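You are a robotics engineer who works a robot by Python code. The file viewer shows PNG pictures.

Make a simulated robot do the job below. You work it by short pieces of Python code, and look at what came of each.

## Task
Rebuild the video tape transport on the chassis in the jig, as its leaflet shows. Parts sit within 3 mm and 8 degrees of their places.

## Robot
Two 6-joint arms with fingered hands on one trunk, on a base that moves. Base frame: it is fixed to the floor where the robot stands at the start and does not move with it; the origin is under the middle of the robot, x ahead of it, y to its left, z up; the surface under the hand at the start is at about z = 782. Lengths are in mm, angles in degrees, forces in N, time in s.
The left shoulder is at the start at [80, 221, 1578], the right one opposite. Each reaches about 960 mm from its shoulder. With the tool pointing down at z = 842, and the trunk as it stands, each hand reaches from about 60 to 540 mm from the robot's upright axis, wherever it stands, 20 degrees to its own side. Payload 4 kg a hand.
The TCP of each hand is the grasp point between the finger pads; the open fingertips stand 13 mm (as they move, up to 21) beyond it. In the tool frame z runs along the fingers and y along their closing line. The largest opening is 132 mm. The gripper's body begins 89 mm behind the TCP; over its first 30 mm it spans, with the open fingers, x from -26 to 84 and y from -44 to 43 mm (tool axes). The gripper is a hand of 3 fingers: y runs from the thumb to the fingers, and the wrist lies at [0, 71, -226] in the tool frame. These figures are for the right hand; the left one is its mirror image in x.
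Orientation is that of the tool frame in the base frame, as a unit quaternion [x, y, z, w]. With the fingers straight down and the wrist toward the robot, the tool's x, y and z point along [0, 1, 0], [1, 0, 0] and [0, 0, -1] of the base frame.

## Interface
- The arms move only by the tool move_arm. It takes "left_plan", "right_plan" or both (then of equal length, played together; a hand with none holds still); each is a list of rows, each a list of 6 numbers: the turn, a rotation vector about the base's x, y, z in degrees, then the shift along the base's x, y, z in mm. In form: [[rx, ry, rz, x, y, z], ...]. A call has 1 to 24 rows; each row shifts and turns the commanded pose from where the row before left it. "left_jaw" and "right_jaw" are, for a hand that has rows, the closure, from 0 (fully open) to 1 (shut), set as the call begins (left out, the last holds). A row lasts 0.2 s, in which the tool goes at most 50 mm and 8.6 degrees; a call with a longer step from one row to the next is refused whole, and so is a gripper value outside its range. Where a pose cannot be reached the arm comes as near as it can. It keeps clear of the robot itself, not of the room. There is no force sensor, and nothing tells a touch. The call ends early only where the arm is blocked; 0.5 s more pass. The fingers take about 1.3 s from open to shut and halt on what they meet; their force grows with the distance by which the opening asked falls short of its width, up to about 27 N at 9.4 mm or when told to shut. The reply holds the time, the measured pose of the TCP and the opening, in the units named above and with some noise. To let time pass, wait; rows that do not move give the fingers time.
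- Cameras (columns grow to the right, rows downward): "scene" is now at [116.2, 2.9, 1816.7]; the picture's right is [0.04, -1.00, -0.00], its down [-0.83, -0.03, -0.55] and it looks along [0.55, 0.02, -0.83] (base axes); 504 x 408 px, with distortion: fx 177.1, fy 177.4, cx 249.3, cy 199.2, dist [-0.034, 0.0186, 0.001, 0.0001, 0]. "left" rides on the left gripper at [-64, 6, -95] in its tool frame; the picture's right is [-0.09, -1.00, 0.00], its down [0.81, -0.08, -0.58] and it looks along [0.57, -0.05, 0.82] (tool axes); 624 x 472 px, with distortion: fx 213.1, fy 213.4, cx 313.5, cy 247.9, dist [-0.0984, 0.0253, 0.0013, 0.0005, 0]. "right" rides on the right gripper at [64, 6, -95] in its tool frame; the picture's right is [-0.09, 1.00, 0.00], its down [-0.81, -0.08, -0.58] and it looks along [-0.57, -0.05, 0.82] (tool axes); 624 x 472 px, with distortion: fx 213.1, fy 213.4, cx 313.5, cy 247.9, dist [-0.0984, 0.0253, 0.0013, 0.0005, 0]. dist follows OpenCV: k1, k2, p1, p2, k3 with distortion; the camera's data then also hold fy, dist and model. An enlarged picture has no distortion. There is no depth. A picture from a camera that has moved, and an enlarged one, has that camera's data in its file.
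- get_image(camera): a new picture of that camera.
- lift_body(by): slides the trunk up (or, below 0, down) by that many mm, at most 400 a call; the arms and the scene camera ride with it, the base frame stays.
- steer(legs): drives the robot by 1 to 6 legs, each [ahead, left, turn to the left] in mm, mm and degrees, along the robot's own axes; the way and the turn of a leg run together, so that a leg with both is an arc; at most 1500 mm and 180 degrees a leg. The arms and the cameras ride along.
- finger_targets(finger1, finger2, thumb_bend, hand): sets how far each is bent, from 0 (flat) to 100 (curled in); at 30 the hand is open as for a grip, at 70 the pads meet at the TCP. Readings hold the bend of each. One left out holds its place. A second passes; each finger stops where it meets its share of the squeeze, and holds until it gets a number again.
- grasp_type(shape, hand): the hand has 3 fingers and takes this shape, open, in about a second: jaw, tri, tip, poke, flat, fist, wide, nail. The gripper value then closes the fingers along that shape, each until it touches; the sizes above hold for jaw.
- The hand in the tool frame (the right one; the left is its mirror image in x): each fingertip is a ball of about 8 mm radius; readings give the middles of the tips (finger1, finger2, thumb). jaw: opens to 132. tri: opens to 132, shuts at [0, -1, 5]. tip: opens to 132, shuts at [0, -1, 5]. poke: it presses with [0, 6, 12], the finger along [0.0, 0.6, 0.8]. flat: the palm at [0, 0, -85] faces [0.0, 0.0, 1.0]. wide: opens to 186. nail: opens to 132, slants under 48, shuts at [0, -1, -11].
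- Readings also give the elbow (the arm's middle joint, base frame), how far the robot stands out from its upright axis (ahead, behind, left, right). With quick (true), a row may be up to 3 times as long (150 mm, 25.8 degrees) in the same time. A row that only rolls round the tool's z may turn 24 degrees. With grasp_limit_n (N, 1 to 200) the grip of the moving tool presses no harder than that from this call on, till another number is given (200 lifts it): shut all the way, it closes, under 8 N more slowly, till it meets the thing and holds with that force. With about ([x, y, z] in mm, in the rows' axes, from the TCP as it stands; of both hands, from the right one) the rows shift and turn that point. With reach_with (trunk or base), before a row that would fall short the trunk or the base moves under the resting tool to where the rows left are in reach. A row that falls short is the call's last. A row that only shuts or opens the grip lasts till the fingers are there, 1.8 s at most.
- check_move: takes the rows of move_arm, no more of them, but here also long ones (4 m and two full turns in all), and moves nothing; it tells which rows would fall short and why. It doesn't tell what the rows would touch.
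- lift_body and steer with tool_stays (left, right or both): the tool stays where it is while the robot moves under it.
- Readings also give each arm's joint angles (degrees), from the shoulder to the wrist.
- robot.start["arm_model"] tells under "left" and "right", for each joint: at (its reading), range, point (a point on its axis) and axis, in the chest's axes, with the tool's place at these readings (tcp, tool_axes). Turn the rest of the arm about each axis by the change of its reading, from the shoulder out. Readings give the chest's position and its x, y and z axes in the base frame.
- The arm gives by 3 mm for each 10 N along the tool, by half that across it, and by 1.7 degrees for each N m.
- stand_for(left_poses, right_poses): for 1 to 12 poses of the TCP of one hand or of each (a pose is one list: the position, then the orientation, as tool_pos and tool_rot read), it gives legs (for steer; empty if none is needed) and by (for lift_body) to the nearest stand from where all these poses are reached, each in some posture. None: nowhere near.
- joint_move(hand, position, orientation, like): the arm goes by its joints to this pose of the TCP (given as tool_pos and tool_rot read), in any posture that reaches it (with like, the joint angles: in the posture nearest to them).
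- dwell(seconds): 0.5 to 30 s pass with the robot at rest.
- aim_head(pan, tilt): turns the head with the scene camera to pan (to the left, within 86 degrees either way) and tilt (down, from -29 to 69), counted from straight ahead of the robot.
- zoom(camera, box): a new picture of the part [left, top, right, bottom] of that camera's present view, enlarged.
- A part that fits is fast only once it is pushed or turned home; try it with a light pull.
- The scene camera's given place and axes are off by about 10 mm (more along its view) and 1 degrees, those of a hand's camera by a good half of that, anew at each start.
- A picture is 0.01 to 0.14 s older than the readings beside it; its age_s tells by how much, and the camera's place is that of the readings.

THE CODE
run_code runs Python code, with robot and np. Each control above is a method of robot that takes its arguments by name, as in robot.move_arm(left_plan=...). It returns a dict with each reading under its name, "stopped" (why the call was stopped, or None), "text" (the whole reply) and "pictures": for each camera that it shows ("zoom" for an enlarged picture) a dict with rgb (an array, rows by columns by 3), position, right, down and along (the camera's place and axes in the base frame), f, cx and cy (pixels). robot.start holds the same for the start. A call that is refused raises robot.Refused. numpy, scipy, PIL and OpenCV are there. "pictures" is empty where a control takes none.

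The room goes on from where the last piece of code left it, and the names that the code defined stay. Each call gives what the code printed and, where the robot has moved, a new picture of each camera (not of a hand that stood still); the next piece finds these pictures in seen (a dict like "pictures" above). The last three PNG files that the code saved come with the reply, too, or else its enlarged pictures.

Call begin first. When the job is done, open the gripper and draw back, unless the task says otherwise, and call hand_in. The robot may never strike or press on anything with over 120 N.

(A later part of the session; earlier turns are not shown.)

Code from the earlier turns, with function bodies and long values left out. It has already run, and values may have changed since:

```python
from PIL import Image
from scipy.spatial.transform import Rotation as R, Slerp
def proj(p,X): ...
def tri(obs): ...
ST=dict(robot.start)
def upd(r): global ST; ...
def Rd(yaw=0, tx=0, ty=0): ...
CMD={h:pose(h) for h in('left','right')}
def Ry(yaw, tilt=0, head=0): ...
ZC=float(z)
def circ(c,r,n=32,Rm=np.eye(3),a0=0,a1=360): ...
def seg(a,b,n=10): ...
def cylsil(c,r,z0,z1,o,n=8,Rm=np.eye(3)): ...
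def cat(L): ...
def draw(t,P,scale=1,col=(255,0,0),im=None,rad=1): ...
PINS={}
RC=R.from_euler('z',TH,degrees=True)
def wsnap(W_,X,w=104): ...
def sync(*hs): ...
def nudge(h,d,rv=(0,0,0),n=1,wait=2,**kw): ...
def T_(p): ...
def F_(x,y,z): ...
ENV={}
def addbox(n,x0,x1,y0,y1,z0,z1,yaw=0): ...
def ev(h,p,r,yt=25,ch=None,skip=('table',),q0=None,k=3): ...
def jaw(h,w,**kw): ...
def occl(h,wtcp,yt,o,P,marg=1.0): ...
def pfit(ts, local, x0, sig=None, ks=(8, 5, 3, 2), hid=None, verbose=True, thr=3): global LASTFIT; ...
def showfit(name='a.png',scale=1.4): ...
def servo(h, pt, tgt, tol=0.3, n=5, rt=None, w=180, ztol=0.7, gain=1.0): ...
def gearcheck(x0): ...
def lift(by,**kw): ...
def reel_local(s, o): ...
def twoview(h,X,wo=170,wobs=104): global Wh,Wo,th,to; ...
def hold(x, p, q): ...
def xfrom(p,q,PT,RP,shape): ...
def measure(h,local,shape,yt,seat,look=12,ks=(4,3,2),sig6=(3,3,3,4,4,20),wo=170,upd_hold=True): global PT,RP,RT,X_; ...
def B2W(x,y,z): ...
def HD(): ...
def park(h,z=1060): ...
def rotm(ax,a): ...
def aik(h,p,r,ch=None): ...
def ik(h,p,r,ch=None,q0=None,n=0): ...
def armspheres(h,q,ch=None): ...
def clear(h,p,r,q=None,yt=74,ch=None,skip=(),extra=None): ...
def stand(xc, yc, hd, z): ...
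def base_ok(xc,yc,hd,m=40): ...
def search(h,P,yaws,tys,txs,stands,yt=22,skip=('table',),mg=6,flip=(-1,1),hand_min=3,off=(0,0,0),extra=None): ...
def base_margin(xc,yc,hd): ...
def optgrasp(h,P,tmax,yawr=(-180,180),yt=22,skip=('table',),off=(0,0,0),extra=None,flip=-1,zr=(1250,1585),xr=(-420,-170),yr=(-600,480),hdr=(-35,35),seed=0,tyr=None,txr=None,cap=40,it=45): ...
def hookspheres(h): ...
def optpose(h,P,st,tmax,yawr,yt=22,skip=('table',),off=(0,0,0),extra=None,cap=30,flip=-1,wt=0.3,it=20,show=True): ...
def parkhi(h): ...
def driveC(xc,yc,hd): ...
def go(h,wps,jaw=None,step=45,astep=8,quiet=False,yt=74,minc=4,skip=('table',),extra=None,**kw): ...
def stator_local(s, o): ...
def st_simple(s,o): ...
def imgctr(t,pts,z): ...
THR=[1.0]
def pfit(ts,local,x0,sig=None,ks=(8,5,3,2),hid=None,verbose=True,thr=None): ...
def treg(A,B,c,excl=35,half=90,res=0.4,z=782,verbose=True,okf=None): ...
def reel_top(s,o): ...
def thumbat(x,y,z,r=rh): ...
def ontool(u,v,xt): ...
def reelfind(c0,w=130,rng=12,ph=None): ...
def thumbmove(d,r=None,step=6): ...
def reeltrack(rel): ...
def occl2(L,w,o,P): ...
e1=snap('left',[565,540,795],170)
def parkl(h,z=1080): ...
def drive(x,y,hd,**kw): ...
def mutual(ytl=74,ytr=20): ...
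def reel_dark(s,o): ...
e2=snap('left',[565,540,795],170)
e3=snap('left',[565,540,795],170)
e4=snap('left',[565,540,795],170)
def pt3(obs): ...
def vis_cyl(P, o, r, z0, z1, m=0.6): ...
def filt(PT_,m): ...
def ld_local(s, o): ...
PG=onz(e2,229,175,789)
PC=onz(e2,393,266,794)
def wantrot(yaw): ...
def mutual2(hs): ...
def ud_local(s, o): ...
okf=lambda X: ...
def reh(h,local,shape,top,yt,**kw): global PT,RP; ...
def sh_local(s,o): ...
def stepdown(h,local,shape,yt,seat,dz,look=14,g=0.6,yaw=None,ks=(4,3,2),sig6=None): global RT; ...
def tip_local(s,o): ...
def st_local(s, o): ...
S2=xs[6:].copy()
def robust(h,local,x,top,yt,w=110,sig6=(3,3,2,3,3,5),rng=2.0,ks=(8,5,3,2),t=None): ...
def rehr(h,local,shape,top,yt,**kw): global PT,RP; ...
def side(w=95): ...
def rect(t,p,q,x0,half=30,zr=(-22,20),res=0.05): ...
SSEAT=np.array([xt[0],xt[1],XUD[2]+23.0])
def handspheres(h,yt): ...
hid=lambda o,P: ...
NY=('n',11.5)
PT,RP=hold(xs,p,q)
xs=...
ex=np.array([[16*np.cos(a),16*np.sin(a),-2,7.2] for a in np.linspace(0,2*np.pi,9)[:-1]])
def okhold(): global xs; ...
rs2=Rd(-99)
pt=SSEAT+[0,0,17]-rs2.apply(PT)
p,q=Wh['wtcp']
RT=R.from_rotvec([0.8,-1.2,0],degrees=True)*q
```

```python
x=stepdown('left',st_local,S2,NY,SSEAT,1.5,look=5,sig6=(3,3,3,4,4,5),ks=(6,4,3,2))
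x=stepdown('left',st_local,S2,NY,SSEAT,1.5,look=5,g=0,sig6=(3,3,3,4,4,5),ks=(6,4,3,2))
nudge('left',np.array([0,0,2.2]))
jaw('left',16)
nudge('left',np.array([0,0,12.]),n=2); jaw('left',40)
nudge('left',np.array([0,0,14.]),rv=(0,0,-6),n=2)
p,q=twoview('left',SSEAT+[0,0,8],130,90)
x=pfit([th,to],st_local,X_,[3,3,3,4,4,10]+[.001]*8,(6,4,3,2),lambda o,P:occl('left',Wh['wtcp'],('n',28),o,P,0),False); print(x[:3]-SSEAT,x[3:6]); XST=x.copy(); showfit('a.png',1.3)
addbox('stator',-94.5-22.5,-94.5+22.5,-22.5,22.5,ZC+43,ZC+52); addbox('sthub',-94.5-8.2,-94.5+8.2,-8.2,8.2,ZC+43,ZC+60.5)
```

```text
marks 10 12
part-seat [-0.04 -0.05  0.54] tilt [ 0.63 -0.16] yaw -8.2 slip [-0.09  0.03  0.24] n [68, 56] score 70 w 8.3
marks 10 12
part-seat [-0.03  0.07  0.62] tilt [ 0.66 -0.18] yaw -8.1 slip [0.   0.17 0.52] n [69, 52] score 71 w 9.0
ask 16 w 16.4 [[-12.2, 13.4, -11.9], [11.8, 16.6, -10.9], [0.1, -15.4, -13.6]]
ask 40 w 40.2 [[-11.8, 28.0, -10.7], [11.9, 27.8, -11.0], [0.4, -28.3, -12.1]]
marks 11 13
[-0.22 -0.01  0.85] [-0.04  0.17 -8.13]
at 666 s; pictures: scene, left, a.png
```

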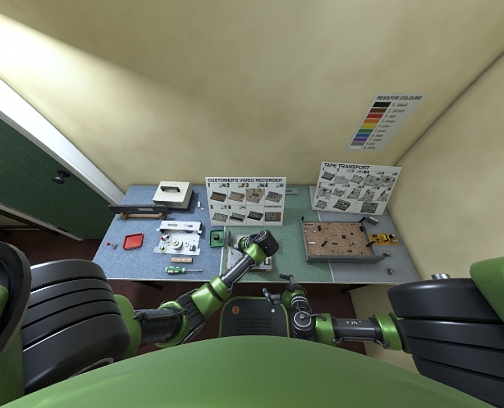

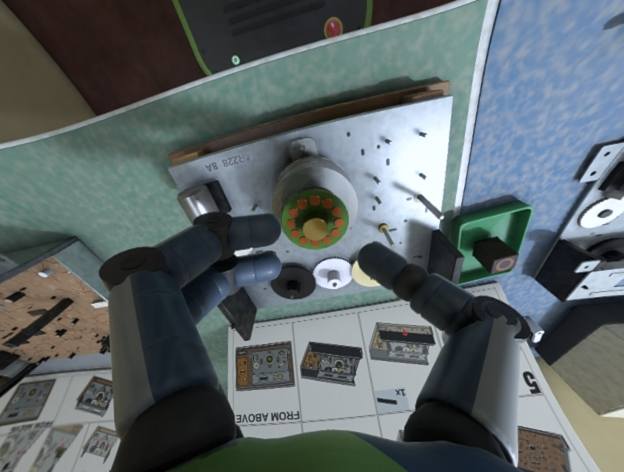

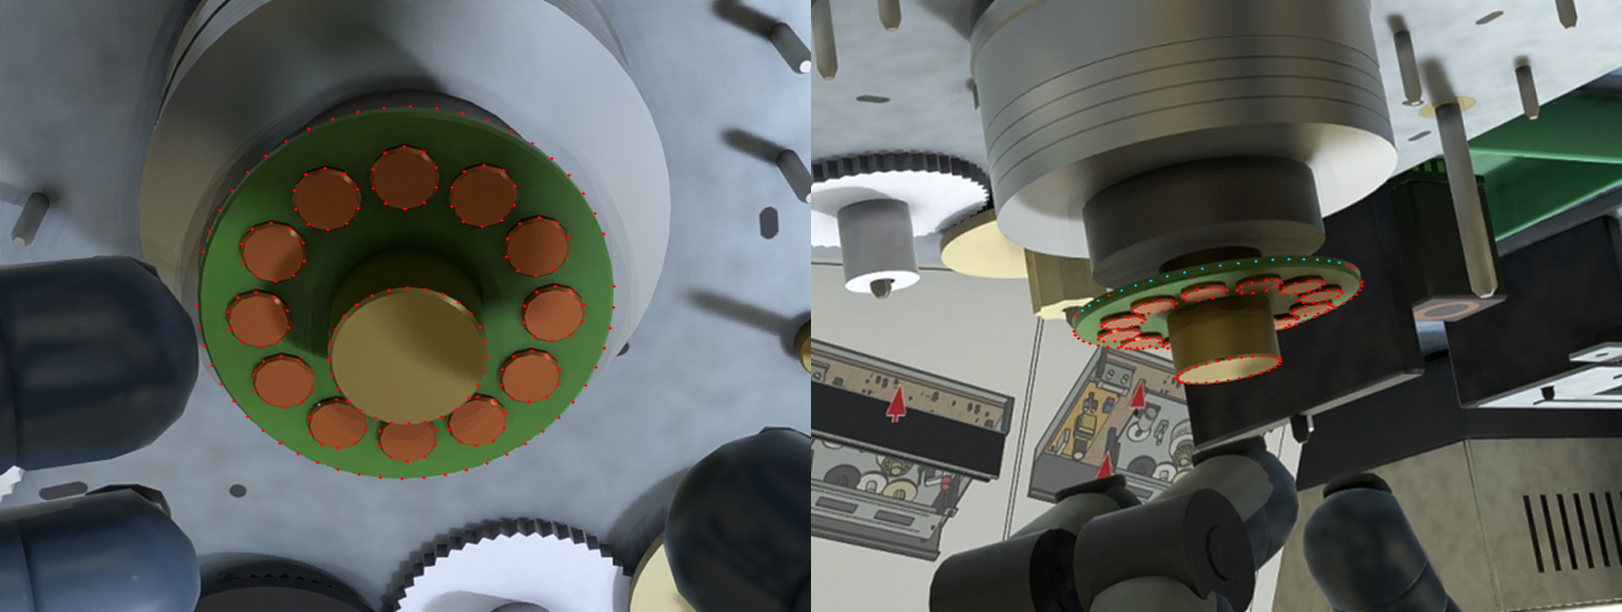

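```python
z=wsnap(Wo,SSEAT+[0,0,3],45); Image.fromarray(np.clip(255*(z['rgb']/255.)**0.6,0,255).astype(np.uint8)[::-1,::-1]).save('a.png')
for nm in('e1','e2','e3','e4'): t=globals()[nm]; print(nm,t['position'],t['along'],t['f'])
Image.fromarray(np.vstack([np.hstack([e1['rgb'],e2['rgb']]),np.hstack([e3['rgb'],e4['rgb']])])).save('b.png')
```

```text
e1 [497.07 545.74 999.04] [ 0.91  0.04 -0.41] 660.0
e2 [ 572.53  531.25 1028.93] [ 0.57  0.1  -0.81] 671.5
e3 [587.16 662.66 998.82] [ 0.45 -0.37 -0.81] 697.5
e4 [ 586.81  410.45 1000.12] [ 0.38  0.43 -0.82] 713.2
at 666 s; pictures: a.png, b.png
```

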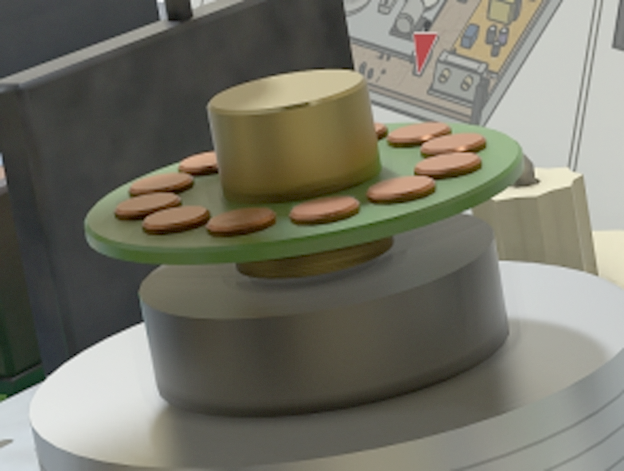

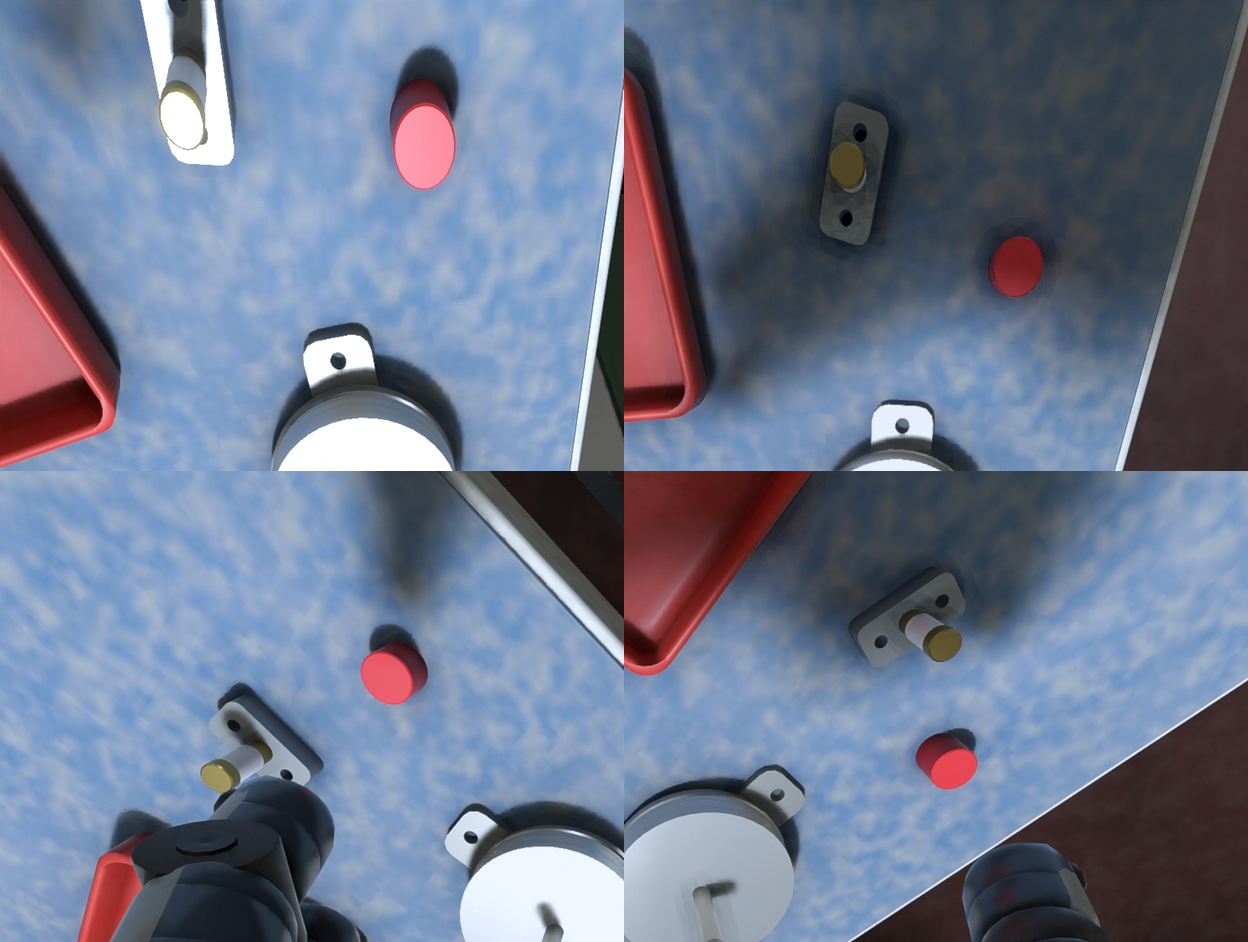

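```python
def tri2(obs):
    A=np.zeros((3,3)); b=np.zeros(3)
    for t,(u,v) in obs:
        d=t['along']+t['right']*(u-t['cx'])/t['f']+t['down']*(v-t['cy'])/t['f']; d=d/np.linalg.norm(d); M=np.eye(3)-np.outer(d,d); A+=M; b+=M@t['position']
    return np.linalg.solve(A,b)
print(np.array(e2['along']))
print(PG,PC)
for t,uv in ((e2,(847-624,162)),(e3,(217,776-471)),(e4,(942-624,646-471))): print(proj(t,np.array([[PG[0],PG[1],812.]])),uv)
```

```text
[ 0.57  0.1  -0.81]
[553.13 515.3  789.  ] [564.89 563.98 794.  ]
[[223.81 163.69]] (223, 162)
[[213.14 291.52]] (217, 305)
[[316.47 175.8 ]] (318, 175)
at 666 s; pictures: none, as the robot has not moved
```

```python
top=tri([(e2,223,162),(e3,217,305),(e4,318,175),(e1,181,120)]); print('guide top',top)
h1=tri([(e2,860-624,132),(e3,234,725-471),(e4,941-624,600-471)]); h2=tri([(e2,846-624,218),(e3,287,775-471),(e4,881-624,641-471)]); print(h1,h2,np.linalg.norm(h1[0]-h2[0]))
ct=tri([(e2,1018-624,267),(e3,387,678-471),(e4,954-624,767-471),(e1,424,146)]); print('cap top',ct)
def gd_local(s,o):
    # s = top, cap r, base top, half length, half width, hole x, roller r, cap bottom
    E=[circ([sg*s[5],0,s[2]],1.85,10) for sg in(1,-1)]+[seg([-11.5,k*s[4],s[2]],[11.5,k*s[4],s[2]],14) for k in(1,-1)]+[seg([k*s[3],-3.5,s[2]],[k*s[3],3.5,s[2]],6) for k in(1,-1)]
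    E0=[circ([sg*9.05,0,5],1.85,10) for sg in(1,-1)]+[seg([-11.5,k*7,5],[11.5,k*7,5],14) for k in(1,-1)]+[seg([k*15,-3.5,5],[k*15,3.5,5],6) for k in(1,-1)]
    E=filt(cat(E),vis_cyl(cat(E0)[0],o,4.2,5,31,0.5))
    out=[circ([0,0,s[0]],s[1],20),E]
    if np.hypot(o[0],o[1])>0.3*o[2]: out+=cylsil([0,0,0],s[6],10,22,o,8)
    return cat(out)
c0=(h1[0]+h2[0])/2; yw=np.degrees(np.arctan2(*(h2[0]-h1[0])[1::-1]))
x0=np.r_[c0[0],c0[1],782,0,0,yw,top[0][2]-782,4,c0[2]-782,15.3,7,9.05,3.6,27]
THR[0]=1.5
xg=pfit([e2,e3,e4],gd_local,x0,[3,3,.001,.001,.001,10,3,1,2,2,1,.5,1,.001],(8,5,3,2)); showfit('a.png',1.0)
```

```text
guide top (array([554.07, 514.82, 813.95]), [1.1, 2.14, 1.11, 0.72])
(array([545.21, 515.12, 791.69]), [1.19, 2.3, 1.69]) (array([563.28, 513.9 , 792.02]), [1.1, 2.42, 1.82]) 18.11796139622698
cap top (array([565.53, 563.42, 795.26]), [0.83, 2.66, 1.93, 0.95])
pose [553.41 515.26 782.     0.     0.    -4.36  30.64   4.27   7.47  15.49   7.15   9.08   4.65  27.  ] sd [0.05 0.04 0.   0.   0.   0.33] n [76, 46, 58] med px 0.35 inl 0.73
at 666 s; pictures: a.png
```

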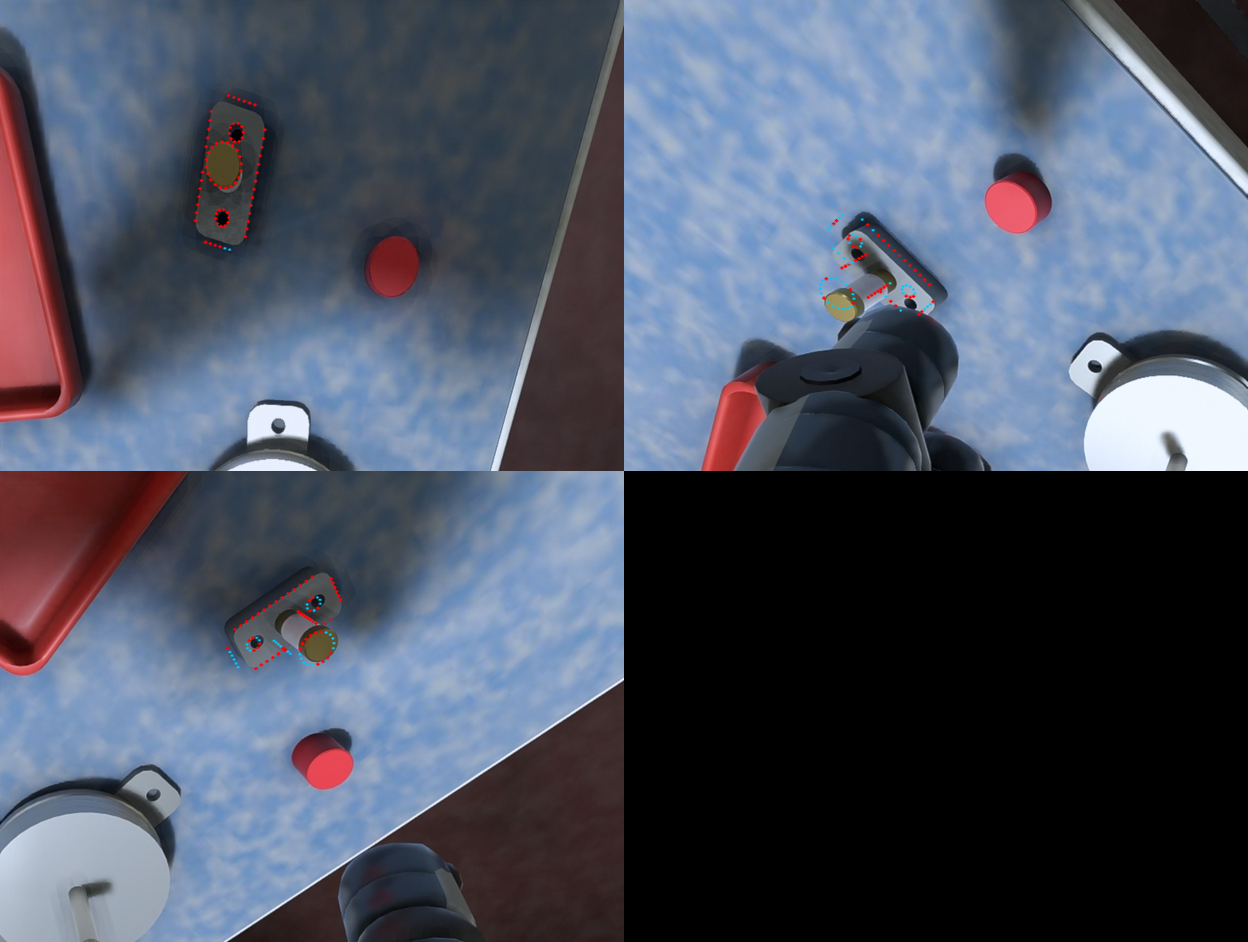

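```python
cc=np.array([575,540,782.])
okf=lambda X:(T_(X)[1]<860 and T_(X)[1]>700 and np.linalg.norm(X[:2]-[553,515])>28 and np.linalg.norm(X[:2]-[565,564])>20 and np.linalg.norm(X[:2]-[651,542])>52)
E_=[e2]
for t in (e3,e4,e1):
    r_=treg(e2,t,cc,excl=-8,half=80,okf=okf); E_.append(r_ if r_ is not None else t)
f2,f3,f4,f1=E_
top=tri([(f2,223,162),(f3,217,305),(f4,318,175),(f1,181,120)]); print('guide top',top)
h1=tri([(f2,860-624,132),(f3,234,725-471),(f4,941-624,600-471)]); h2=tri([(f2,846-624,218),(f3,287,775-471),(f4,881-624,641-471)]); print(h1,h2,np.linalg.norm(h1[0]-h2[0]))
ct=tri([(f2,1018-624,267),(f3,387,678-471),(f4,954-624,767-471),(f1,424,146)]); print('cap top',ct)
c0=(h1[0]+h2[0])/2
x0=np.r_[c0[0],c0[1],782,0,0,-4,top[0][2]-782,4,c0[2]-782,14.3,7,9.05,3.6,27]
xg=pfit([f2,f3,f4],gd_local,x0,[3,3,.001,.001,.001,10,3,1,2,2,1,.5,1,.001],(5,3,2)); showfit('a.png',1.2)
```

```text
treg 70 [-2.71  2.19  0.45  0.03  0.01  0.02] med 0.036
treg 100 [ 0.66  0.95 -1.48  0.1  -0.08  0.01] med 0.038
treg 67 [-0.52 -0.24  0.2  -0.06  0.02  0.04] med 0.067
guide top (array([553.47, 515.2 , 813.18]), [0.5, 0.33, 0.55, 0.31])
(array([544.47, 515.93, 790.51]), [0.12, 0.07, 0.07]) (array([562.62, 514.65, 790.9 ]), [0.08, 0.2, 0.2]) 18.195404149845125
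cap top (array([564.98, 564.03, 794.06]), [0.29, 0.2, 0.37, 0.07])
pose [553.56 515.27 782.     0.    -0.    -4.36  31.65   4.23   8.97  14.09   7.07   9.05   3.78  27.  ] sd [0.03 0.03 0.   0.   0.   0.28] n [78, 83, 89] med px 0.22 inl 0.94
at 666 s; pictures: a.png
```

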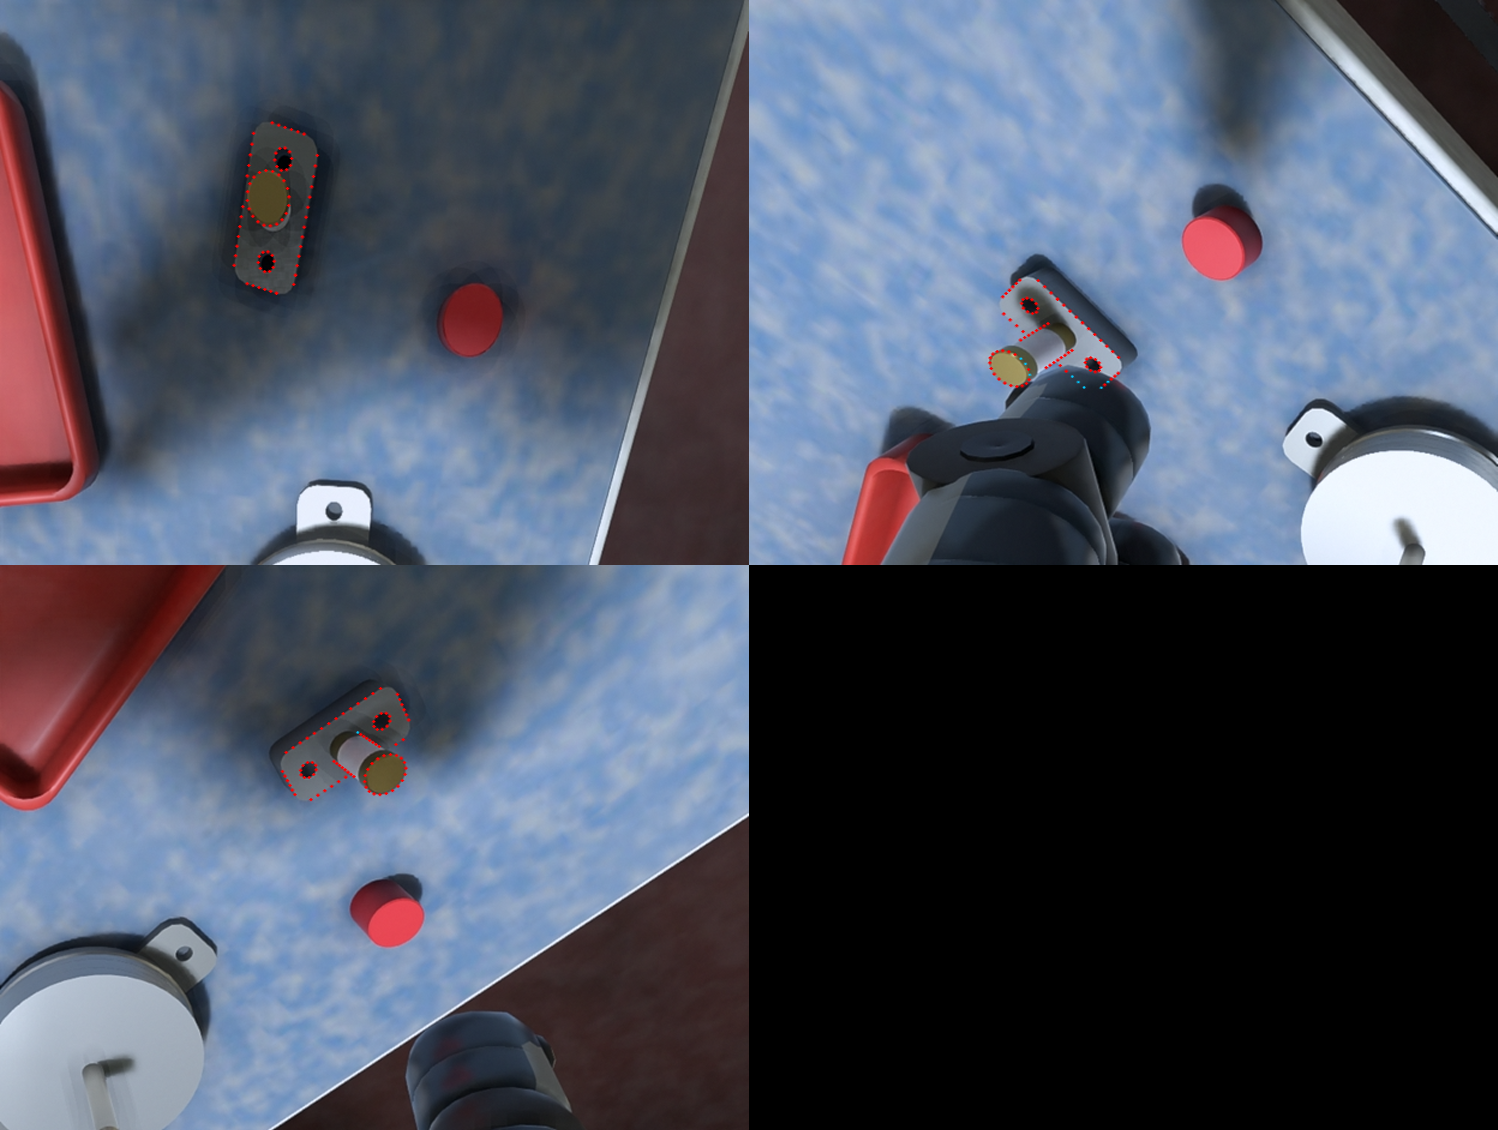

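```python
GS=xg[6:].copy(); XG=xg.copy()
def addcyl(n,xc,yc,r,z0,z1):
    ENV.pop(n,None)
    for i in range(6): addbox('%s%d'%(n,i),xc-r,xc+r,yc-r*0.268,yc+r*0.268,z0,z1,yaw=30*i)
for n in('ldrum','udrum','uhub','stator','sthub','shaft'): ENV.pop(n,None)
addcyl('drum',-94.5,0,31.4,ZC,ZC+33.3); addcyl('stat',-94.5,0,22.3,ZC,ZC+53); addcyl('sthub',-94.5,0,8.2,ZC,ZC+61.5)
GL=np.r_[(np.array(PINS['gLB'][:2])+PINS['gLF'][:2])/2,ZC]; GR=np.r_[(np.array(PINS['gRB'][:2])+PINS['gRF'][:2])/2,ZC]
print(T_(GL),T_(GR))
for nm,G in(('L',GL),('R',GR)):
  for h,yaws in(('left',range(-85,-186,-15)),('right',range(95,196,15))):
    for sx in(-1,1):
        out=[]
        for yaw in yaws:
            r=Rd(yaw); p=G-r.apply([sx*6.1,0,31]); c=clear(h,p,r,None,12,None,('table','jig','pingLB','pingLF','pingRB','pingRF'))[0]; out.append('%d:%.0f %s'%(yaw,c[0],c[1][:5]))
        print(nm,h,sx,' | '.join(out))
```

```text
[-86.85  52.46 815.62] [-86.76 -52.5  815.62]
L left -1 -85:-10 stat3 | -100:-8 drum2 | -115:-13 stat2 | -130:-14 stat3 | -145:-12 drum3 | -160:-10 drum3 | -175:-6 drum3
L left 1 -85:-9 drum4 | -100:-10 stat2 | -115:-9 drum3 | -130:-8 drum3 | -145:-6 drum4 | -160:1 drum3 | -175:6 drum3
L right -1 95:-12 stat3 | 110:-12 stat2 | 125:-6 stat1 | 140:-2 drum2 | 155:2 drum2 | 170:-2 drum3 | 185:-6 drum3
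L right 1 95:-10 stat2 | 110:-3 armP | 125:2 armP | 140:8 armP | 155:9 capst | 170:6 capst | 185:6 drum3
R left -1 -85:-11 stat4 | -100:-5 motor | -115:-4 motor | -130:-8 motor | -145:-10 motor | -160:-8 motor | -175:-5 motor
R left 1 -85:-12 stat3 | -100:-12 stat4 | -115:-7 motor | -130:-6 motor | -145:-4 motor | -160:-2 drum2 | -175:-6 drum2
R right -1 95:-8 drum2 | 110:-10 stat3 | 125:-9 drum3 | 140:-8 drum3 | 155:-5 drum2 | 170:-1 motor | 185:-5 motor
R right 1 95:-10 stat3 | 110:-8 drum3 | 125:-13 stat4 | 140:-14 stat3 | 155:-12 drum3 | 170:-10 drum2 | 185:-6 drum2
at 666 s; pictures: none, as the robot has not moved
```

```python
def pinchpose(G,yaw,lean,sx,zg=26.5,rr=4.0):
    D_=16.3+2*rr; yy=np.sqrt(D_**2-144); u=np.array([sx*12,yy,0.6]); u/=np.linalg.norm(u); g=np.array([sx*12*(8.4+rr)/D_,-0.2,4.5])
    r0=Rd(yaw); uw=r0.apply(u); ax=np.cross(uw,[0,0,1.]); r0=R.from_rotvec(-ax/np.linalg.norm(ax)*np.arcsin(uw[2]))*r0
    r=R.from_rotvec(r0.apply(u)*np.radians(lean))*r0
    return np.array(G)+[0,0,zg]-r.apply(g),r,g
sk=('table','pingLB','pingLF','pingRB','pingRF')
ch=stand(-450,-30,0,1578)
for nm,G in(('L',GL),('R',GR)):
  for h,yaws in(('left',range(-70,-201,-10)),('right',range(80,211,10))):
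    for sx in(-1,1):
        out=[]
        for yaw in yaws:
            for lean in range(-40,41,10):
                p,r,g=pinchpose(G,yaw,lean,sx); c=clear(h,p,r,None,13,None,sk)[0]
                out.append((round(c[0]-0.08*abs(lean),1),c[0],yaw,lean,c[1]))
        out.sort(reverse=True); print(nm,h,sx)
        k=0
        for o in out[:25]:
            p,r,g=pinchpose(G,o[2],o[3],sx); e=ev(h,p,r,13,ch,sk,k=1)
            if e: print('    ',o[1:],e); k+=1
            if k>=3: break
```

```text
L left -1
     (1.7, -200, 0, 'drum3') ([-29, -16, 0, 89, -6, -35, -172], [(1.7, 'drum3', 'finger')])
     (1.9, -200, -10, 'drum3') ([-37, -17, 0, 88, -31, -33, -150], [(1.9, 'drum3', 'finger')])
     (3.4, -200, 30, 'drum3') ([-9, -5, 0, 77, 33, -58, 159], [(3.4, 'drum3', 'finger')])
L left 1
     (7.3, -200, -10, 'capstan') ([-32, -13, 0, 88, -16, -43, -166], [(7.3, 'capstan', 'finger')])
     (7.2, -200, 10, 'capstan') ([-16, -18, 0, 89, 25, -30, 158], [(7.2, 'capstan', 'finger')])
     (7.1, -180, 10, 'capstan') ([-24, -20, 0, 90, -15, -27, -146], [(7.1, 'capstan', 'finger')])
L right -1
     (1.7, 160, 0, 'drum3') ([-56, 5, 0, 68, -41, -70, -87], [(1.7, 'drum3', 'finger')])
     (1.9, 160, -10, 'drum3') ([-58, 0, 0, 72, -47, -65, -77], [(1.9, 'drum3', 'finger')])
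     (1.8, 160, 10, 'drum3') ([-54, 12, 0, 60, -36, -75, -94], [(1.8, 'drum3', 'finger')])
L right 1
     (9.7, 150, 0, 'capstan') ([-56, 10, 0, 61, -40, -76, -79], [(9.7, 'capstan', 'finger')])
     (10.3, 150, -10, 'capstan') ([-53, 4, 0, 70, -36, -69, -78], [(10.3, 'capstan', 'finger')])
     (9.0, 150, 10, 'capstan') ([-58, 19, 0, 48, -44, -81, -78], [(9.0, 'capstan', 'finger')])
R left -1
     (3.1, -170, 40, 'stat2') ([-22, -6, 0, 75, 26, -39, -156], [(3.1, 'stat2', 'finger')])
     (2.9, -160, 40, 'motor') ([-24, -9, 0, 78, 16, -34, -139], [(2.9, 'motor', 'finger')])
     (-0.6, -190, 0, 'motor') ([-47, -6, 0, 80, -30, -45, -131], [(-0.6, 'motor', 'finger')])
R left 1
     (-1.2, -160, 0, 'drum2') ([-49, -4, 0, 78, -40, -62, -99], [(-1.2, 'drum2', 'finger')])
     (1.0, -160, 30, 'drum2') ([-52, -16, 0, 80, -72, -41, -54], [(1.0, 'drum2', 'finger')])
     (1.7, -170, -40, 'motor') ([-50, 32, 0, 20, -36, -72, -118], [(1.7, 'motor', 'finger')])
R right -1
     (3.1, 190, 40, 'stat2') ([-49, 16, 0, 48, -38, -74, -134], [(3.1, 'stat2', 'finger')])
     (2.9, 200, 40, 'motor') ([-51, 13, 0, 53, -39, -71, -141], [(2.9, 'motor', 'finger')])
     (-0.6, 170, 0, 'motor') ([-43, -9, 0, 83, -38, -57, -106], [(-0.6, 'motor', 'finger')])
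R right 1
     (-1.2, 200, 0, 'drum2') ([-41, -11, 0, 85, -24, -41, -142], [(-1.2, 'drum2', 'finger')])
     (1.0, 200, 30, 'drum2') ([-62, -5, 0, 70, -67, -59, -109], [(1.0, 'drum2', 'finger')])
     (-0.9, 200, 10, 'drum2') ([-49, -10, 0, 82, -42, -45, -127], [(-0.9, 'drum2', 'finger')])
at 666 s; pictures: none, as the robot has not moved
```

```python
m1=wsnap(Wh,F_(-103,-88,830),130); m2=wsnap(Wo,F_(-103,-88,830),130)
def boxpts(x0,x1,y0,y1,z0,z1,n=12):
    P=[]
    for s in np.linspace(0,1,n):
        for a in(0,1):
            for b in(0,1):
                P+=[F_(x0+(x1-x0)*s,(y0,y1)[a],(z0,z1)[b]),F_((x0,x1)[a],y0+(y1-y0)*s,(z0,z1)[b]),F_((x0,x1)[a],(y0,y1)[b],z0+(z1-z0)*s)]
    return np.array(P)
def ycirc(xc,yc,zc,r): return np.array([F_(xc,yc+r*np.cos(a),zc+r*np.sin(a)) for a in np.linspace(0,2*np.pi,30)])
c=T_(ENV['motor'][0]); hs=ENV['motor'][2]; print(c,hs)
P=boxpts(c[0]-hs[0],c[0]+hs[0],c[1]-hs[1],c[1]+hs[1],c[2]-hs[2],c[2]+hs[2])
Image.fromarray(np.hstack([draw(m1,P,1.3),draw(m2,P,1.3)])).save('a.png')
```

```text
[-106.5   -91.5   830.81] [18.5  16.5  15.19]
at 666 s; pictures: a.png
```

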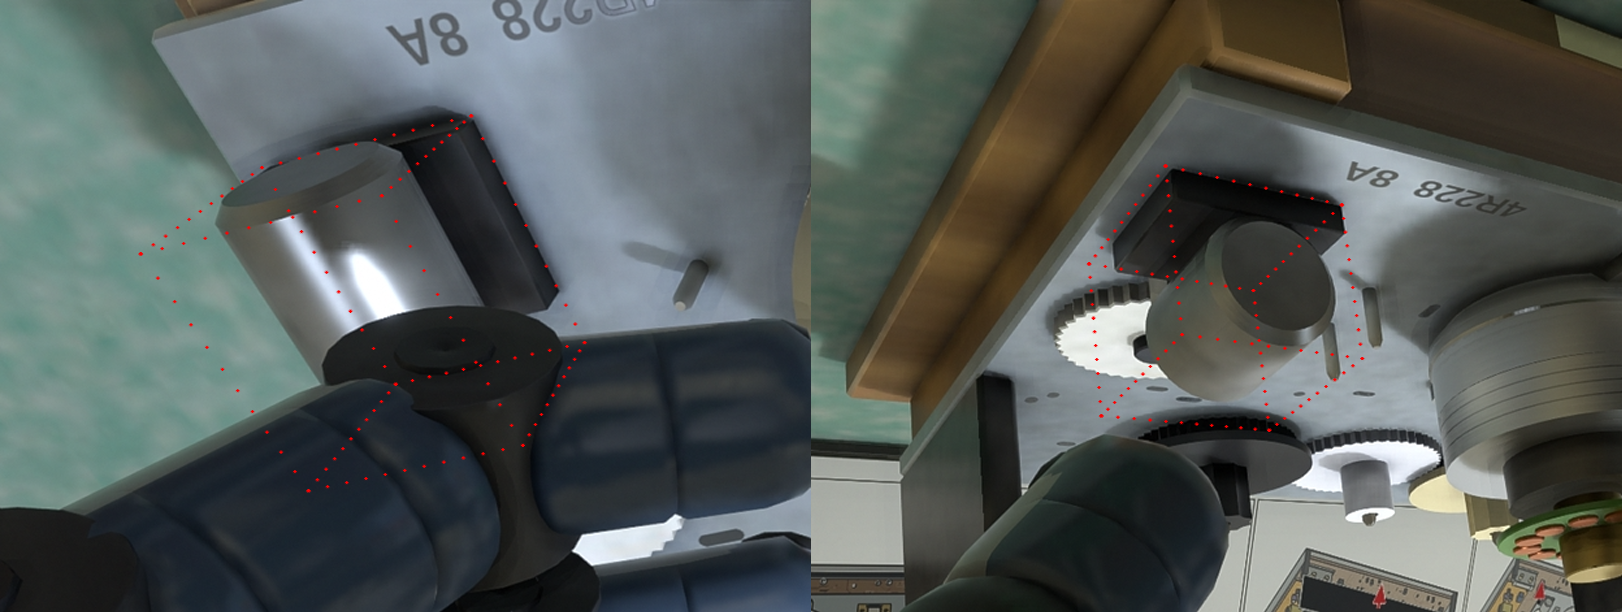

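```python
fc=tri([(m1,298/1.3,176/1.3),(m2,(1276-811)/1.3,273/1.3)]); print(T_(fc[0]),fc[1])
cx_,cy_,cz_=T_(fc[0])
P=np.vstack([ycirc(cx_+2,cy_,cz_,12),ycirc(cx_+32,cy_,cz_,12)])
Image.fromarray(np.hstack([draw(m1,P,1.0),draw(m2,P,1.0)])).save('a.png')
ENV.pop('motor',None)
for i in range(6):
    ENV['motor%d'%i]=(F_(cx_+17,cy_,cz_),(RC*R.from_euler('x',30*i,degrees=True)).as_matrix(),np.array([18,12.3,3.3]))
addbox('mbase',-125,-90,-108,-75,ZC,ZC+5)
def scan(nm,G,dz,zg=27.5,rr=4.0,sk=sk,hands=('left','right'),leans=range(-30,31,10),ytt=13):
  for h,yaws in(('left',range(-70,-201,-10)),('right',range(80,211,10))):
    if h not in hands: continue
    for sx in(-1,1):
        out=[]
        for yaw in yaws:
            for lean in leans:
                p,r,g=pinchpose(G+[0,0,dz],yaw,lean,sx,zg,rr); c=clear(h,p,r,None,ytt,None,sk)[0]
                out.append((round(c[0]-0.12*abs(lean),1),c[0],yaw,lean,c[1]))
        out.sort(reverse=True); print(nm,h,sx)
        k=0
        for o in out[:25]:
            p,r,g=pinchpose(G+[0,0,dz],o[2],o[3],sx,zg,rr); e=ev(h,p,r,ytt,ch,sk,k=2)
            if e: print('    ',o[1:],e); k+=1
            if k>=4: break
scan('R',GR,7); scan('L',GL,7)
```

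```text
[-126.91  -91.33  833.53] [0.41, 0.41]
R left -1
     (12.2, -150, 30, 'motor1') ([-34, -11, 0, 84, -15, -43, -103], [(12.2, 'motor1', 'finger'), (12.2, 'motor2', 'finger')])
     (10.5, -160, 30, 'drum2') ([-31, -10, 0, 83, -5, -41, -121], [(10.5, 'drum2', 'finger'), (10.5, 'drum3', 'finger')])
     (8.8, -140, 20, 'motor1') ([-43, -8, 0, 84, -30, -58, -84], [(8.8, 'motor1', 'finger'), (8.8, 'motor2', 'finger')])
     (8.8, -160, 20, 'motor1') ([-38, -8, 0, 84, -20, -48, -110], [(8.8, 'motor1', 'finger'), (8.8, 'motor2', 'finger')])
R left 1
     (2.6, -150, 0, 'drum2') ([-50, -3, 0, 78, -40, -70, -91], [(2.6, 'drum2', 'finger'), (2.6, 'drum3', 'finger')])
     (3.4, -150, -10, 'drum2') ([-48, 3, 0, 72, -36, -76, -99], [(3.4, 'drum2', 'finger'), (3.4, 'drum3', 'finger')])
     (5.7, -160, -30, 'drum4') ([-48, 18, 0, 50, -33, -80, -115], [(5.7, 'drum4', 'finger'), (6.2, 'drum2', 'finger')])
     (2.7, -150, 10, 'drum2') ([-52, -8, 0, 82, -47, -63, -81], [(2.7, 'drum2', 'finger'), (2.7, 'drum3', 'finger')])
R right -1
     (12.2, 210, 30, 'motor1') ([-50, 2, 0, 71, -34, -63, -151], [(12.2, 'motor1', 'finger'), (12.2, 'motor2', 'finger')])
     (10.5, 200, 30, 'drum2') ([-49, 4, 0, 68, -35, -67, -143], [(10.5, 'drum2', 'finger'), (10.5, 'drum3', 'finger')])
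     (8.8, 200, 20, 'motor1') ([-46, -2, 0, 77, -31, -60, -144], [(8.8, 'motor1', 'finger'), (8.8, 'motor2', 'finger')])
     (8.3, 210, 20, 'motor1') ([-46, -4, 0, 79, -28, -55, -154], [(8.3, 'motor1', 'finger'), (8.3, 'motor2', 'finger')])
R right 1
     (2.6, 210, 0, 'drum2') ([-39, -12, 0, 87, -14, -38, -160], [(2.6, 'drum2', 'finger'), (2.6, 'drum3', 'finger')])
     (2.7, 210, 10, 'drum2') ([-47, -13, 0, 86, -35, -39, -142], [(2.7, 'drum2', 'finger'), (2.7, 'drum3', 'finger')])
     (4.7, 190, -30, 'drum3') ([-19, -8, 0, 82, 21, -46, -169], [(4.7, 'drum3', 'finger'), (5.0, 'drum2', 'finger')])
     (3.1, 210, 20, 'drum2') ([-54, -12, 0, 82, -54, -43, -126], [(3.1, 'drum2', 'finger'), (3.1, 'drum3', 'finger')])
L left -1
     (5.8, -190, 30, 'drum3') ([-8, -8, 0, 82, 30, -54, 169], [(5.8, 'drum3', 'finger'), (5.8, 'drum4', 'finger')])
     (3.8, -200, 20, 'drum2') ([-14, -10, 0, 86, 24, -51, 164], [(3.8, 'drum2', 'finger'), (4.2, 'drum3', 'finger')])
     (1.9, -200, -10, 'drum3') ([-37, -18, 0, 90, -30, -34, -151], [(1.9, 'drum3', 'finger'), (1.9, 'drum4', 'finger')])
     (3.7, -170, 30, 'drum3') ([-9, -13, 0, 86, 20, -45, -167], [(3.7, 'drum3', 'finger'), (4.5, 'stat3', 'finger')])
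L left 1
     (11.9, -200, 10, 'capstan') ([-16, -19, 0, 91, 24, -32, 159], [(11.9, 'capstan', 'finger'), (12.3, 'drum3', 'finger')])
     (11.2, -200, -10, 'capstan') ([-32, -14, 0, 89, -16, -44, -167], [(11.2, 'capstan', 'finger'), (12.4, 'drum3', 'finger')])
     (9.8, -190, 0, 'drum3') ([-27, -17, 0, 91, -13, -37, -159], [(9.8, 'drum3', 'finger'), (9.9, 'drum4', 'finger')])
     (12.1, -200, 20, 'drum3') ([-7, -19, 0, 88, 51, -34, 135], [(12.1, 'drum3', 'finger'), (12.2, 'capstan', 'finger')])
L right -1
     (5.8, 170, 30, 'drum3') ([-53, 30, 0, 30, -33, -75, -109], [(5.8, 'drum3', 'finger'), (5.8, 'drum4', 'finger')])
     (1.7, 160, 0, 'drum3') ([-56, 5, 0, 70, -40, -71, -88], [(1.7, 'drum3', 'finger'), (1.7, 'drum4', 'finger')])
     (1.6, 150, 0, 'drum2') ([-56, 7, 0, 67, -40, -77, -80], [(1.6, 'drum2', 'finger'), (1.9, 'drum3', 'finger')])
     (2.7, 160, 10, 'drum3') ([-54, 11, 0, 62, -36, -76, -95], [(2.7, 'drum3', 'finger'), (2.7, 'drum4', 'finger')])
L right 1
     (11.6, 160, 0, 'capstan') ([-56, 8, 0, 66, -41, -72, -88], [(11.6, 'capstan', 'finger'), (12.4, 'drum3', 'finger')])
     (11.9, 160, 10, 'capstan') ([-59, 14, 0, 55, -46, -78, -87], [(11.9, 'capstan', 'finger'), (12.3, 'drum3', 'finger')])
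     (10.3, 150, 0, 'armP') ([-56, 10, 0, 63, -40, -78, -80], [(10.3, 'armP', 'finger'), (13.3, 'capstan', 'finger')])
     (11.2, 160, -10, 'capstan') ([-52, 2, 0, 73, -35, -64, -89], [(11.2, 'capstan', 'finger'), (12.4, 'drum3', 'finger')])
at 666 s; pictures: a.png
```

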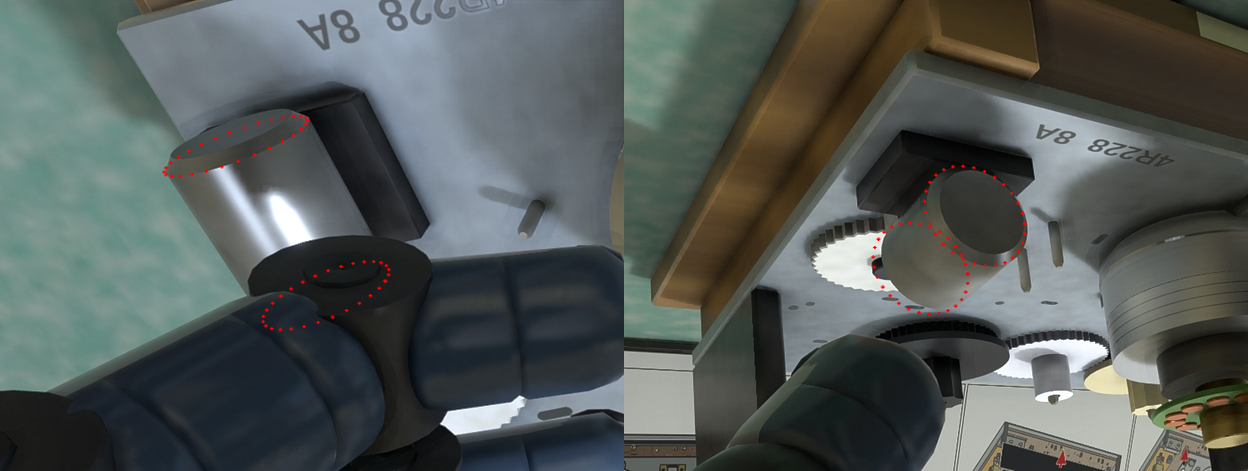

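```python
sync()
go('left',[(CMD['left'][0]+[0,0,50],None)],yt=('n',28),minc=0)
upd(robot.grasp_type(shape='tip',hand='left')); jaw('left',10)
upd(robot.grasp_type(shape='jaw',hand='left')); jaw('left',30)
lift(1578-ST['chest position'][2])
go('right',[([470,-470,1020],Ry(120,25,30)),parkl('right')],yt=50)
go('left',[([520,-100,1050],Rd(-108)),parkl('left')],yt=24)
XG0=np.r_[XG[:2],782]
for st in [(-407,418,0,1578),(-420,440,0,1578),(-440,520,0,1578),(-407,418,10,1578),(-460,600,0,1578)]:
    for yaw in(-150,-158):
        p,r,g=pinchpose(XG0,yaw,20,-1,27.5); print(st,round(base_margin(*st[:3])),yaw,ev('left',p,r,20,stand(*st),skip=('guideL',)))
```

```text
Traceback (most recent call last):
  File "code208", line 2, in <module>
    go('left',[(CMD['left'][0]+[0,0,50],None)],yt=('n',28),minc=0)
    ~~^^^^^^^^^^^^^^^^^^^^^^^^^^^^^^^^^^^^^^^^^^^^^^^^^^^^^^^^^^^^
  File "code93", line 6, in go
    if min(c[1] for c in pc)<1 or min(c[0][0] for c in pc)<minc: raise RuntimeError('path refused %s'%pc)
                                                                 ^^^^^^^^^^^^^^^^^^^^^^^^^^^^^^^^^^^^^^^^
RuntimeError: path refused [((36.7, 'sthub2', 'finger'), -1)]
at 666 s; pictures: none, as the robot has not moved
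```

```python
lift(1578-ST['chest position'][2])
upd(robot.grasp_type(shape='tip',hand='left')); jaw('left',10)
upd(robot.grasp_type(shape='jaw',hand='left')); jaw('left',30)
sync()
go('right',[([470,-470,1020],Ry(120,25,30)),parkl('right')],yt=50)
go('left',[([520,-100,1050],Rd(-112)),parkl('left')],yt=24)
XG0=np.r_[XG[:2],782]
for st in [(-407,418,0,1578),(-420,440,0,1578),(-440,520,0,1578),(-407,418,10,1578),(-460,600,0,1578)]:
    for yaw in(-150,-158):
        p,r,g=pinchpose(XG0,yaw,20,-1,27.5); print(st,round(base_margin(*st[:3])),yaw,ev('left',p,r,20,stand(*st),skip=('guideL',)))
```

```text
chest [189.9, -304.0, 1576.9] L [ 545.29 -248.63  960.86] R [ 419.7  -370.54  978.83]
ask 10 w 10.5 [[-12.1, 12.8, 5.4], [11.3, 12.9, 4.5], [-0.1, -13.4, 3.7]]
ask 30 w 29.4 [[-12.8, 21.8, 4.6], [12.1, 22.0, 5.6], [0.2, -23.0, 4.0]]
right at [ 549.2  -578.45 1080.3 ] err [-1.68 -0.93  0.3 ] [0.17 0.08 0.18] w 80.2 q [4, -28, 0, 136, -35, -81, -114] t 676.5
   clearance (135.8, 'vcrfront', 'finger')
left at [ 507.56   21.07 1078.55] err [-0.42  0.13 -1.45] [-0.3  -0.03  0.04] w 30.3 q [4, -27, 0, 136, -35, -81, -114] t 679.2
   clearance (76.5, 'sthub3', 'finger')
(-407, 418, 0, 1578) 100 -150 ([35, -7, 0, 75, 26, -44, 162], [(16.1, 'table', 'finger'), (25.8, 'cap', 'finger'), (28.0, 'rtray', 'finger')])
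(-407, 418, 0, 1578) 100 -158 ([35, -6, 0, 74, 30, -47, 152], [(16.1, 'table', 'finger'), (29.5, 'cap', 'finger'), (30.0, 'rtray', 'finger')])
(-420, 440, 0, 1578) 83 -150 ([30, -7, 0, 76, 24, -42, 168], [(16.1, 'table', 'finger'), (25.8, 'cap', 'finger'), (28.0, 'rtray', 'finger')])
(-420, 440, 0, 1578) 83 -158 ([30, -6, 0, 74, 28, -45, 158], [(16.1, 'table', 'finger'), (29.5, 'cap', 'finger'), (30.0, 'rtray', 'finger')])
(-440, 520, 0, 1578) 26 -150 ([13, -9, 0, 77, 12, -37, -169], [(16.1, 'table', 'finger'), (25.8, 'cap', 'finger'), (28.0, 'rtray', 'finger')])
(-440, 520, 0, 1578) 26 -158 None
(-407, 418, 10, 1578) 82 -150 ([19, -3, 0, 71, 24, -42, 169], [(16.1, 'table', 'finger'), (25.8, 'cap', 'finger'), (28.0, 'rtray', 'finger')])
(-407, 418, 10, 1578) 82 -158 ([20, -1, 0, 70, 28, -45, 158], [(16.1, 'table', 'finger'), (29.5, 'cap', 'finger'), (30.0, 'rtray', 'finger')])
(-460, 600, 0, 1578) 6 -150 ([-3, -7, 0, 75, -2, -36, -144], [(16.1, 'table', 'finger'), (25.8, 'cap', 'finger'), (28.0, 'rtray', 'finger')])
(-460, 600, 0, 1578) 6 -158 ([-1, -6, 0, 74, 6, -36, -159], [(16.1, 'table', 'finger'), (29.5, 'cap', 'finger'), (30.0, 'rtray', 'finger')])
at 679 s; pictures: scene, right, left
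```

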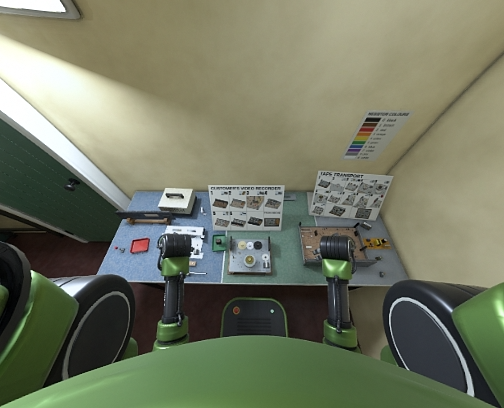

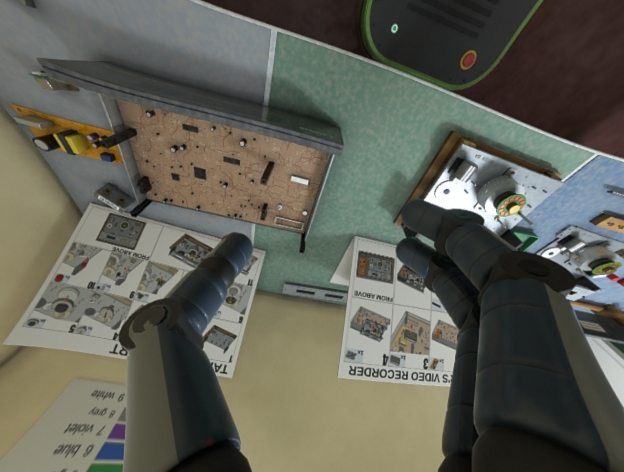

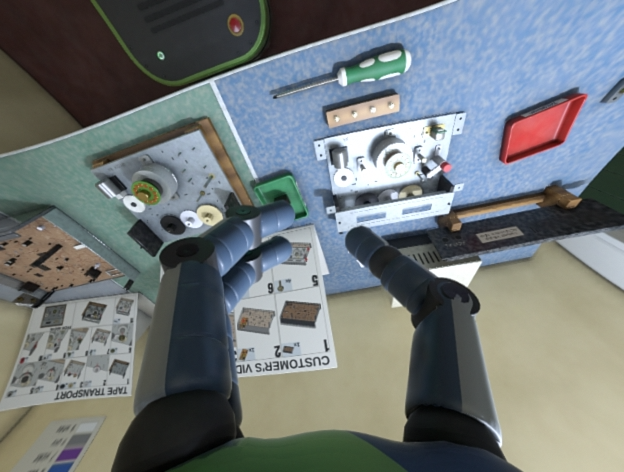

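```python
p,r,g=pinchpose(XG0,-156,20,-1,27.5)
for xc in(-480,-510,-540):
  for yc in(520,560,600):
    for hd in(0,10,20):
        e=ev('left',p,r,20,stand(xc,yc,hd,1578),skip=('guideL',)); e2_=ev('left',p+[0,0,150],r,20,stand(xc,yc,hd,1578),skip=('guideL',))
        if e and e2_ and -165<e[0][6]<0 and -165<e2_[0][6]<0: print((xc,yc,hd),round(base_margin(xc,yc,hd)),e[0],e2_[0])
r_=robot.aim_head(pan=75,tilt=50); Image.fromarray(r_['pictures']['scene']['rgb']).resize((1008,816)).save('a.png'); sc_=r_['pictures']['scene']
P=np.array([F_(x,y,0) for x in np.linspace(-830,-200,12) for y in(330,880)]+[F_(x,y,0) for x in(-830,-200) for y in np.linspace(330,880,10)])
Image.fromarray(draw(sc_,P,2)).save('a.png')
upd(robot.aim_head(pan=0,tilt=56));
```

```text
(-480, 560, 10) 57 [-7, 3, 0, 64, 9, -36, -163] [-7, -3, 0, 98, 6, -62, -159]
(-480, 560, 20) 79 [-17, 10, 0, 55, 9, -33, -162] [-17, 3, 0, 91, 5, -61, -158]
(-480, 600, 0) 26 [-2, -3, 0, 71, 4, -36, -155] [-2, -9, 0, 104, 3, -62, -153]
(-480, 600, 10) 50 [-13, 3, 0, 64, 3, -35, -153] [-13, -3, 0, 98, 2, -62, -152]
(-480, 600, 20) 65 [-23, 11, 0, 55, 3, -33, -153] [-23, 3, 0, 91, 2, -61, -151]
(-510, 560, 10) 87 [-7, 8, 0, 58, 9, -34, -163] [-7, 1, 0, 92, 6, -62, -159]
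(-510, 560, 20) 107 [-18, 17, 0, 46, 9, -31, -163] [-18, 8, 0, 85, 5, -60, -158]
(-510, 600, 0) 56 [-1, 2, 0, 66, 4, -35, -156] [-1, -5, 0, 99, 3, -62, -153]
(-510, 600, 10) 80 [-13, 8, 0, 58, 3, -34, -154] [-13, 1, 0, 93, 2, -61, -152]
(-510, 600, 20) 93 [-23, 17, 0, 46, 3, -30, -154] [-23, 8, 0, 85, 2, -60, -152]
(-540, 560, 10) 116 [-7, 14, 0, 49, 9, -32, -164] [-7, 6, 0, 87, 6, -61, -158]
(-540, 560, 20) 135 [-18, 25, 0, 33, 10, -26, -164] [-18, 13, 0, 79, 5, -59, -158]
(-540, 600, 0) 86 [-1, 7, 0, 60, 5, -34, -156] [-1, 0, 0, 94, 3, -62, -154]
(-540, 600, 10) 109 [-13, 14, 0, 49, 4, -31, -154] [-13, 6, 0, 87, 2, -61, -152]
(-540, 600, 20) 121 [-23, 25, 0, 33, 4, -25, -155] [-23, 13, 0, 79, 2, -59, -152]
Traceback (most recent call last):
  File "code210", line 7, in <module>
    r_=robot.aim_head(pan=75,tilt=50); Image.fromarray(r_['pictures']['scene']['rgb']).resize((1008,816)).save('a.png'); sc_=r_['pictures']['scene']
                                                       ~~~~~~~~~~~~~~^^^^^^^^^
KeyError: 'scene'
at 681 s; pictures: scene
```

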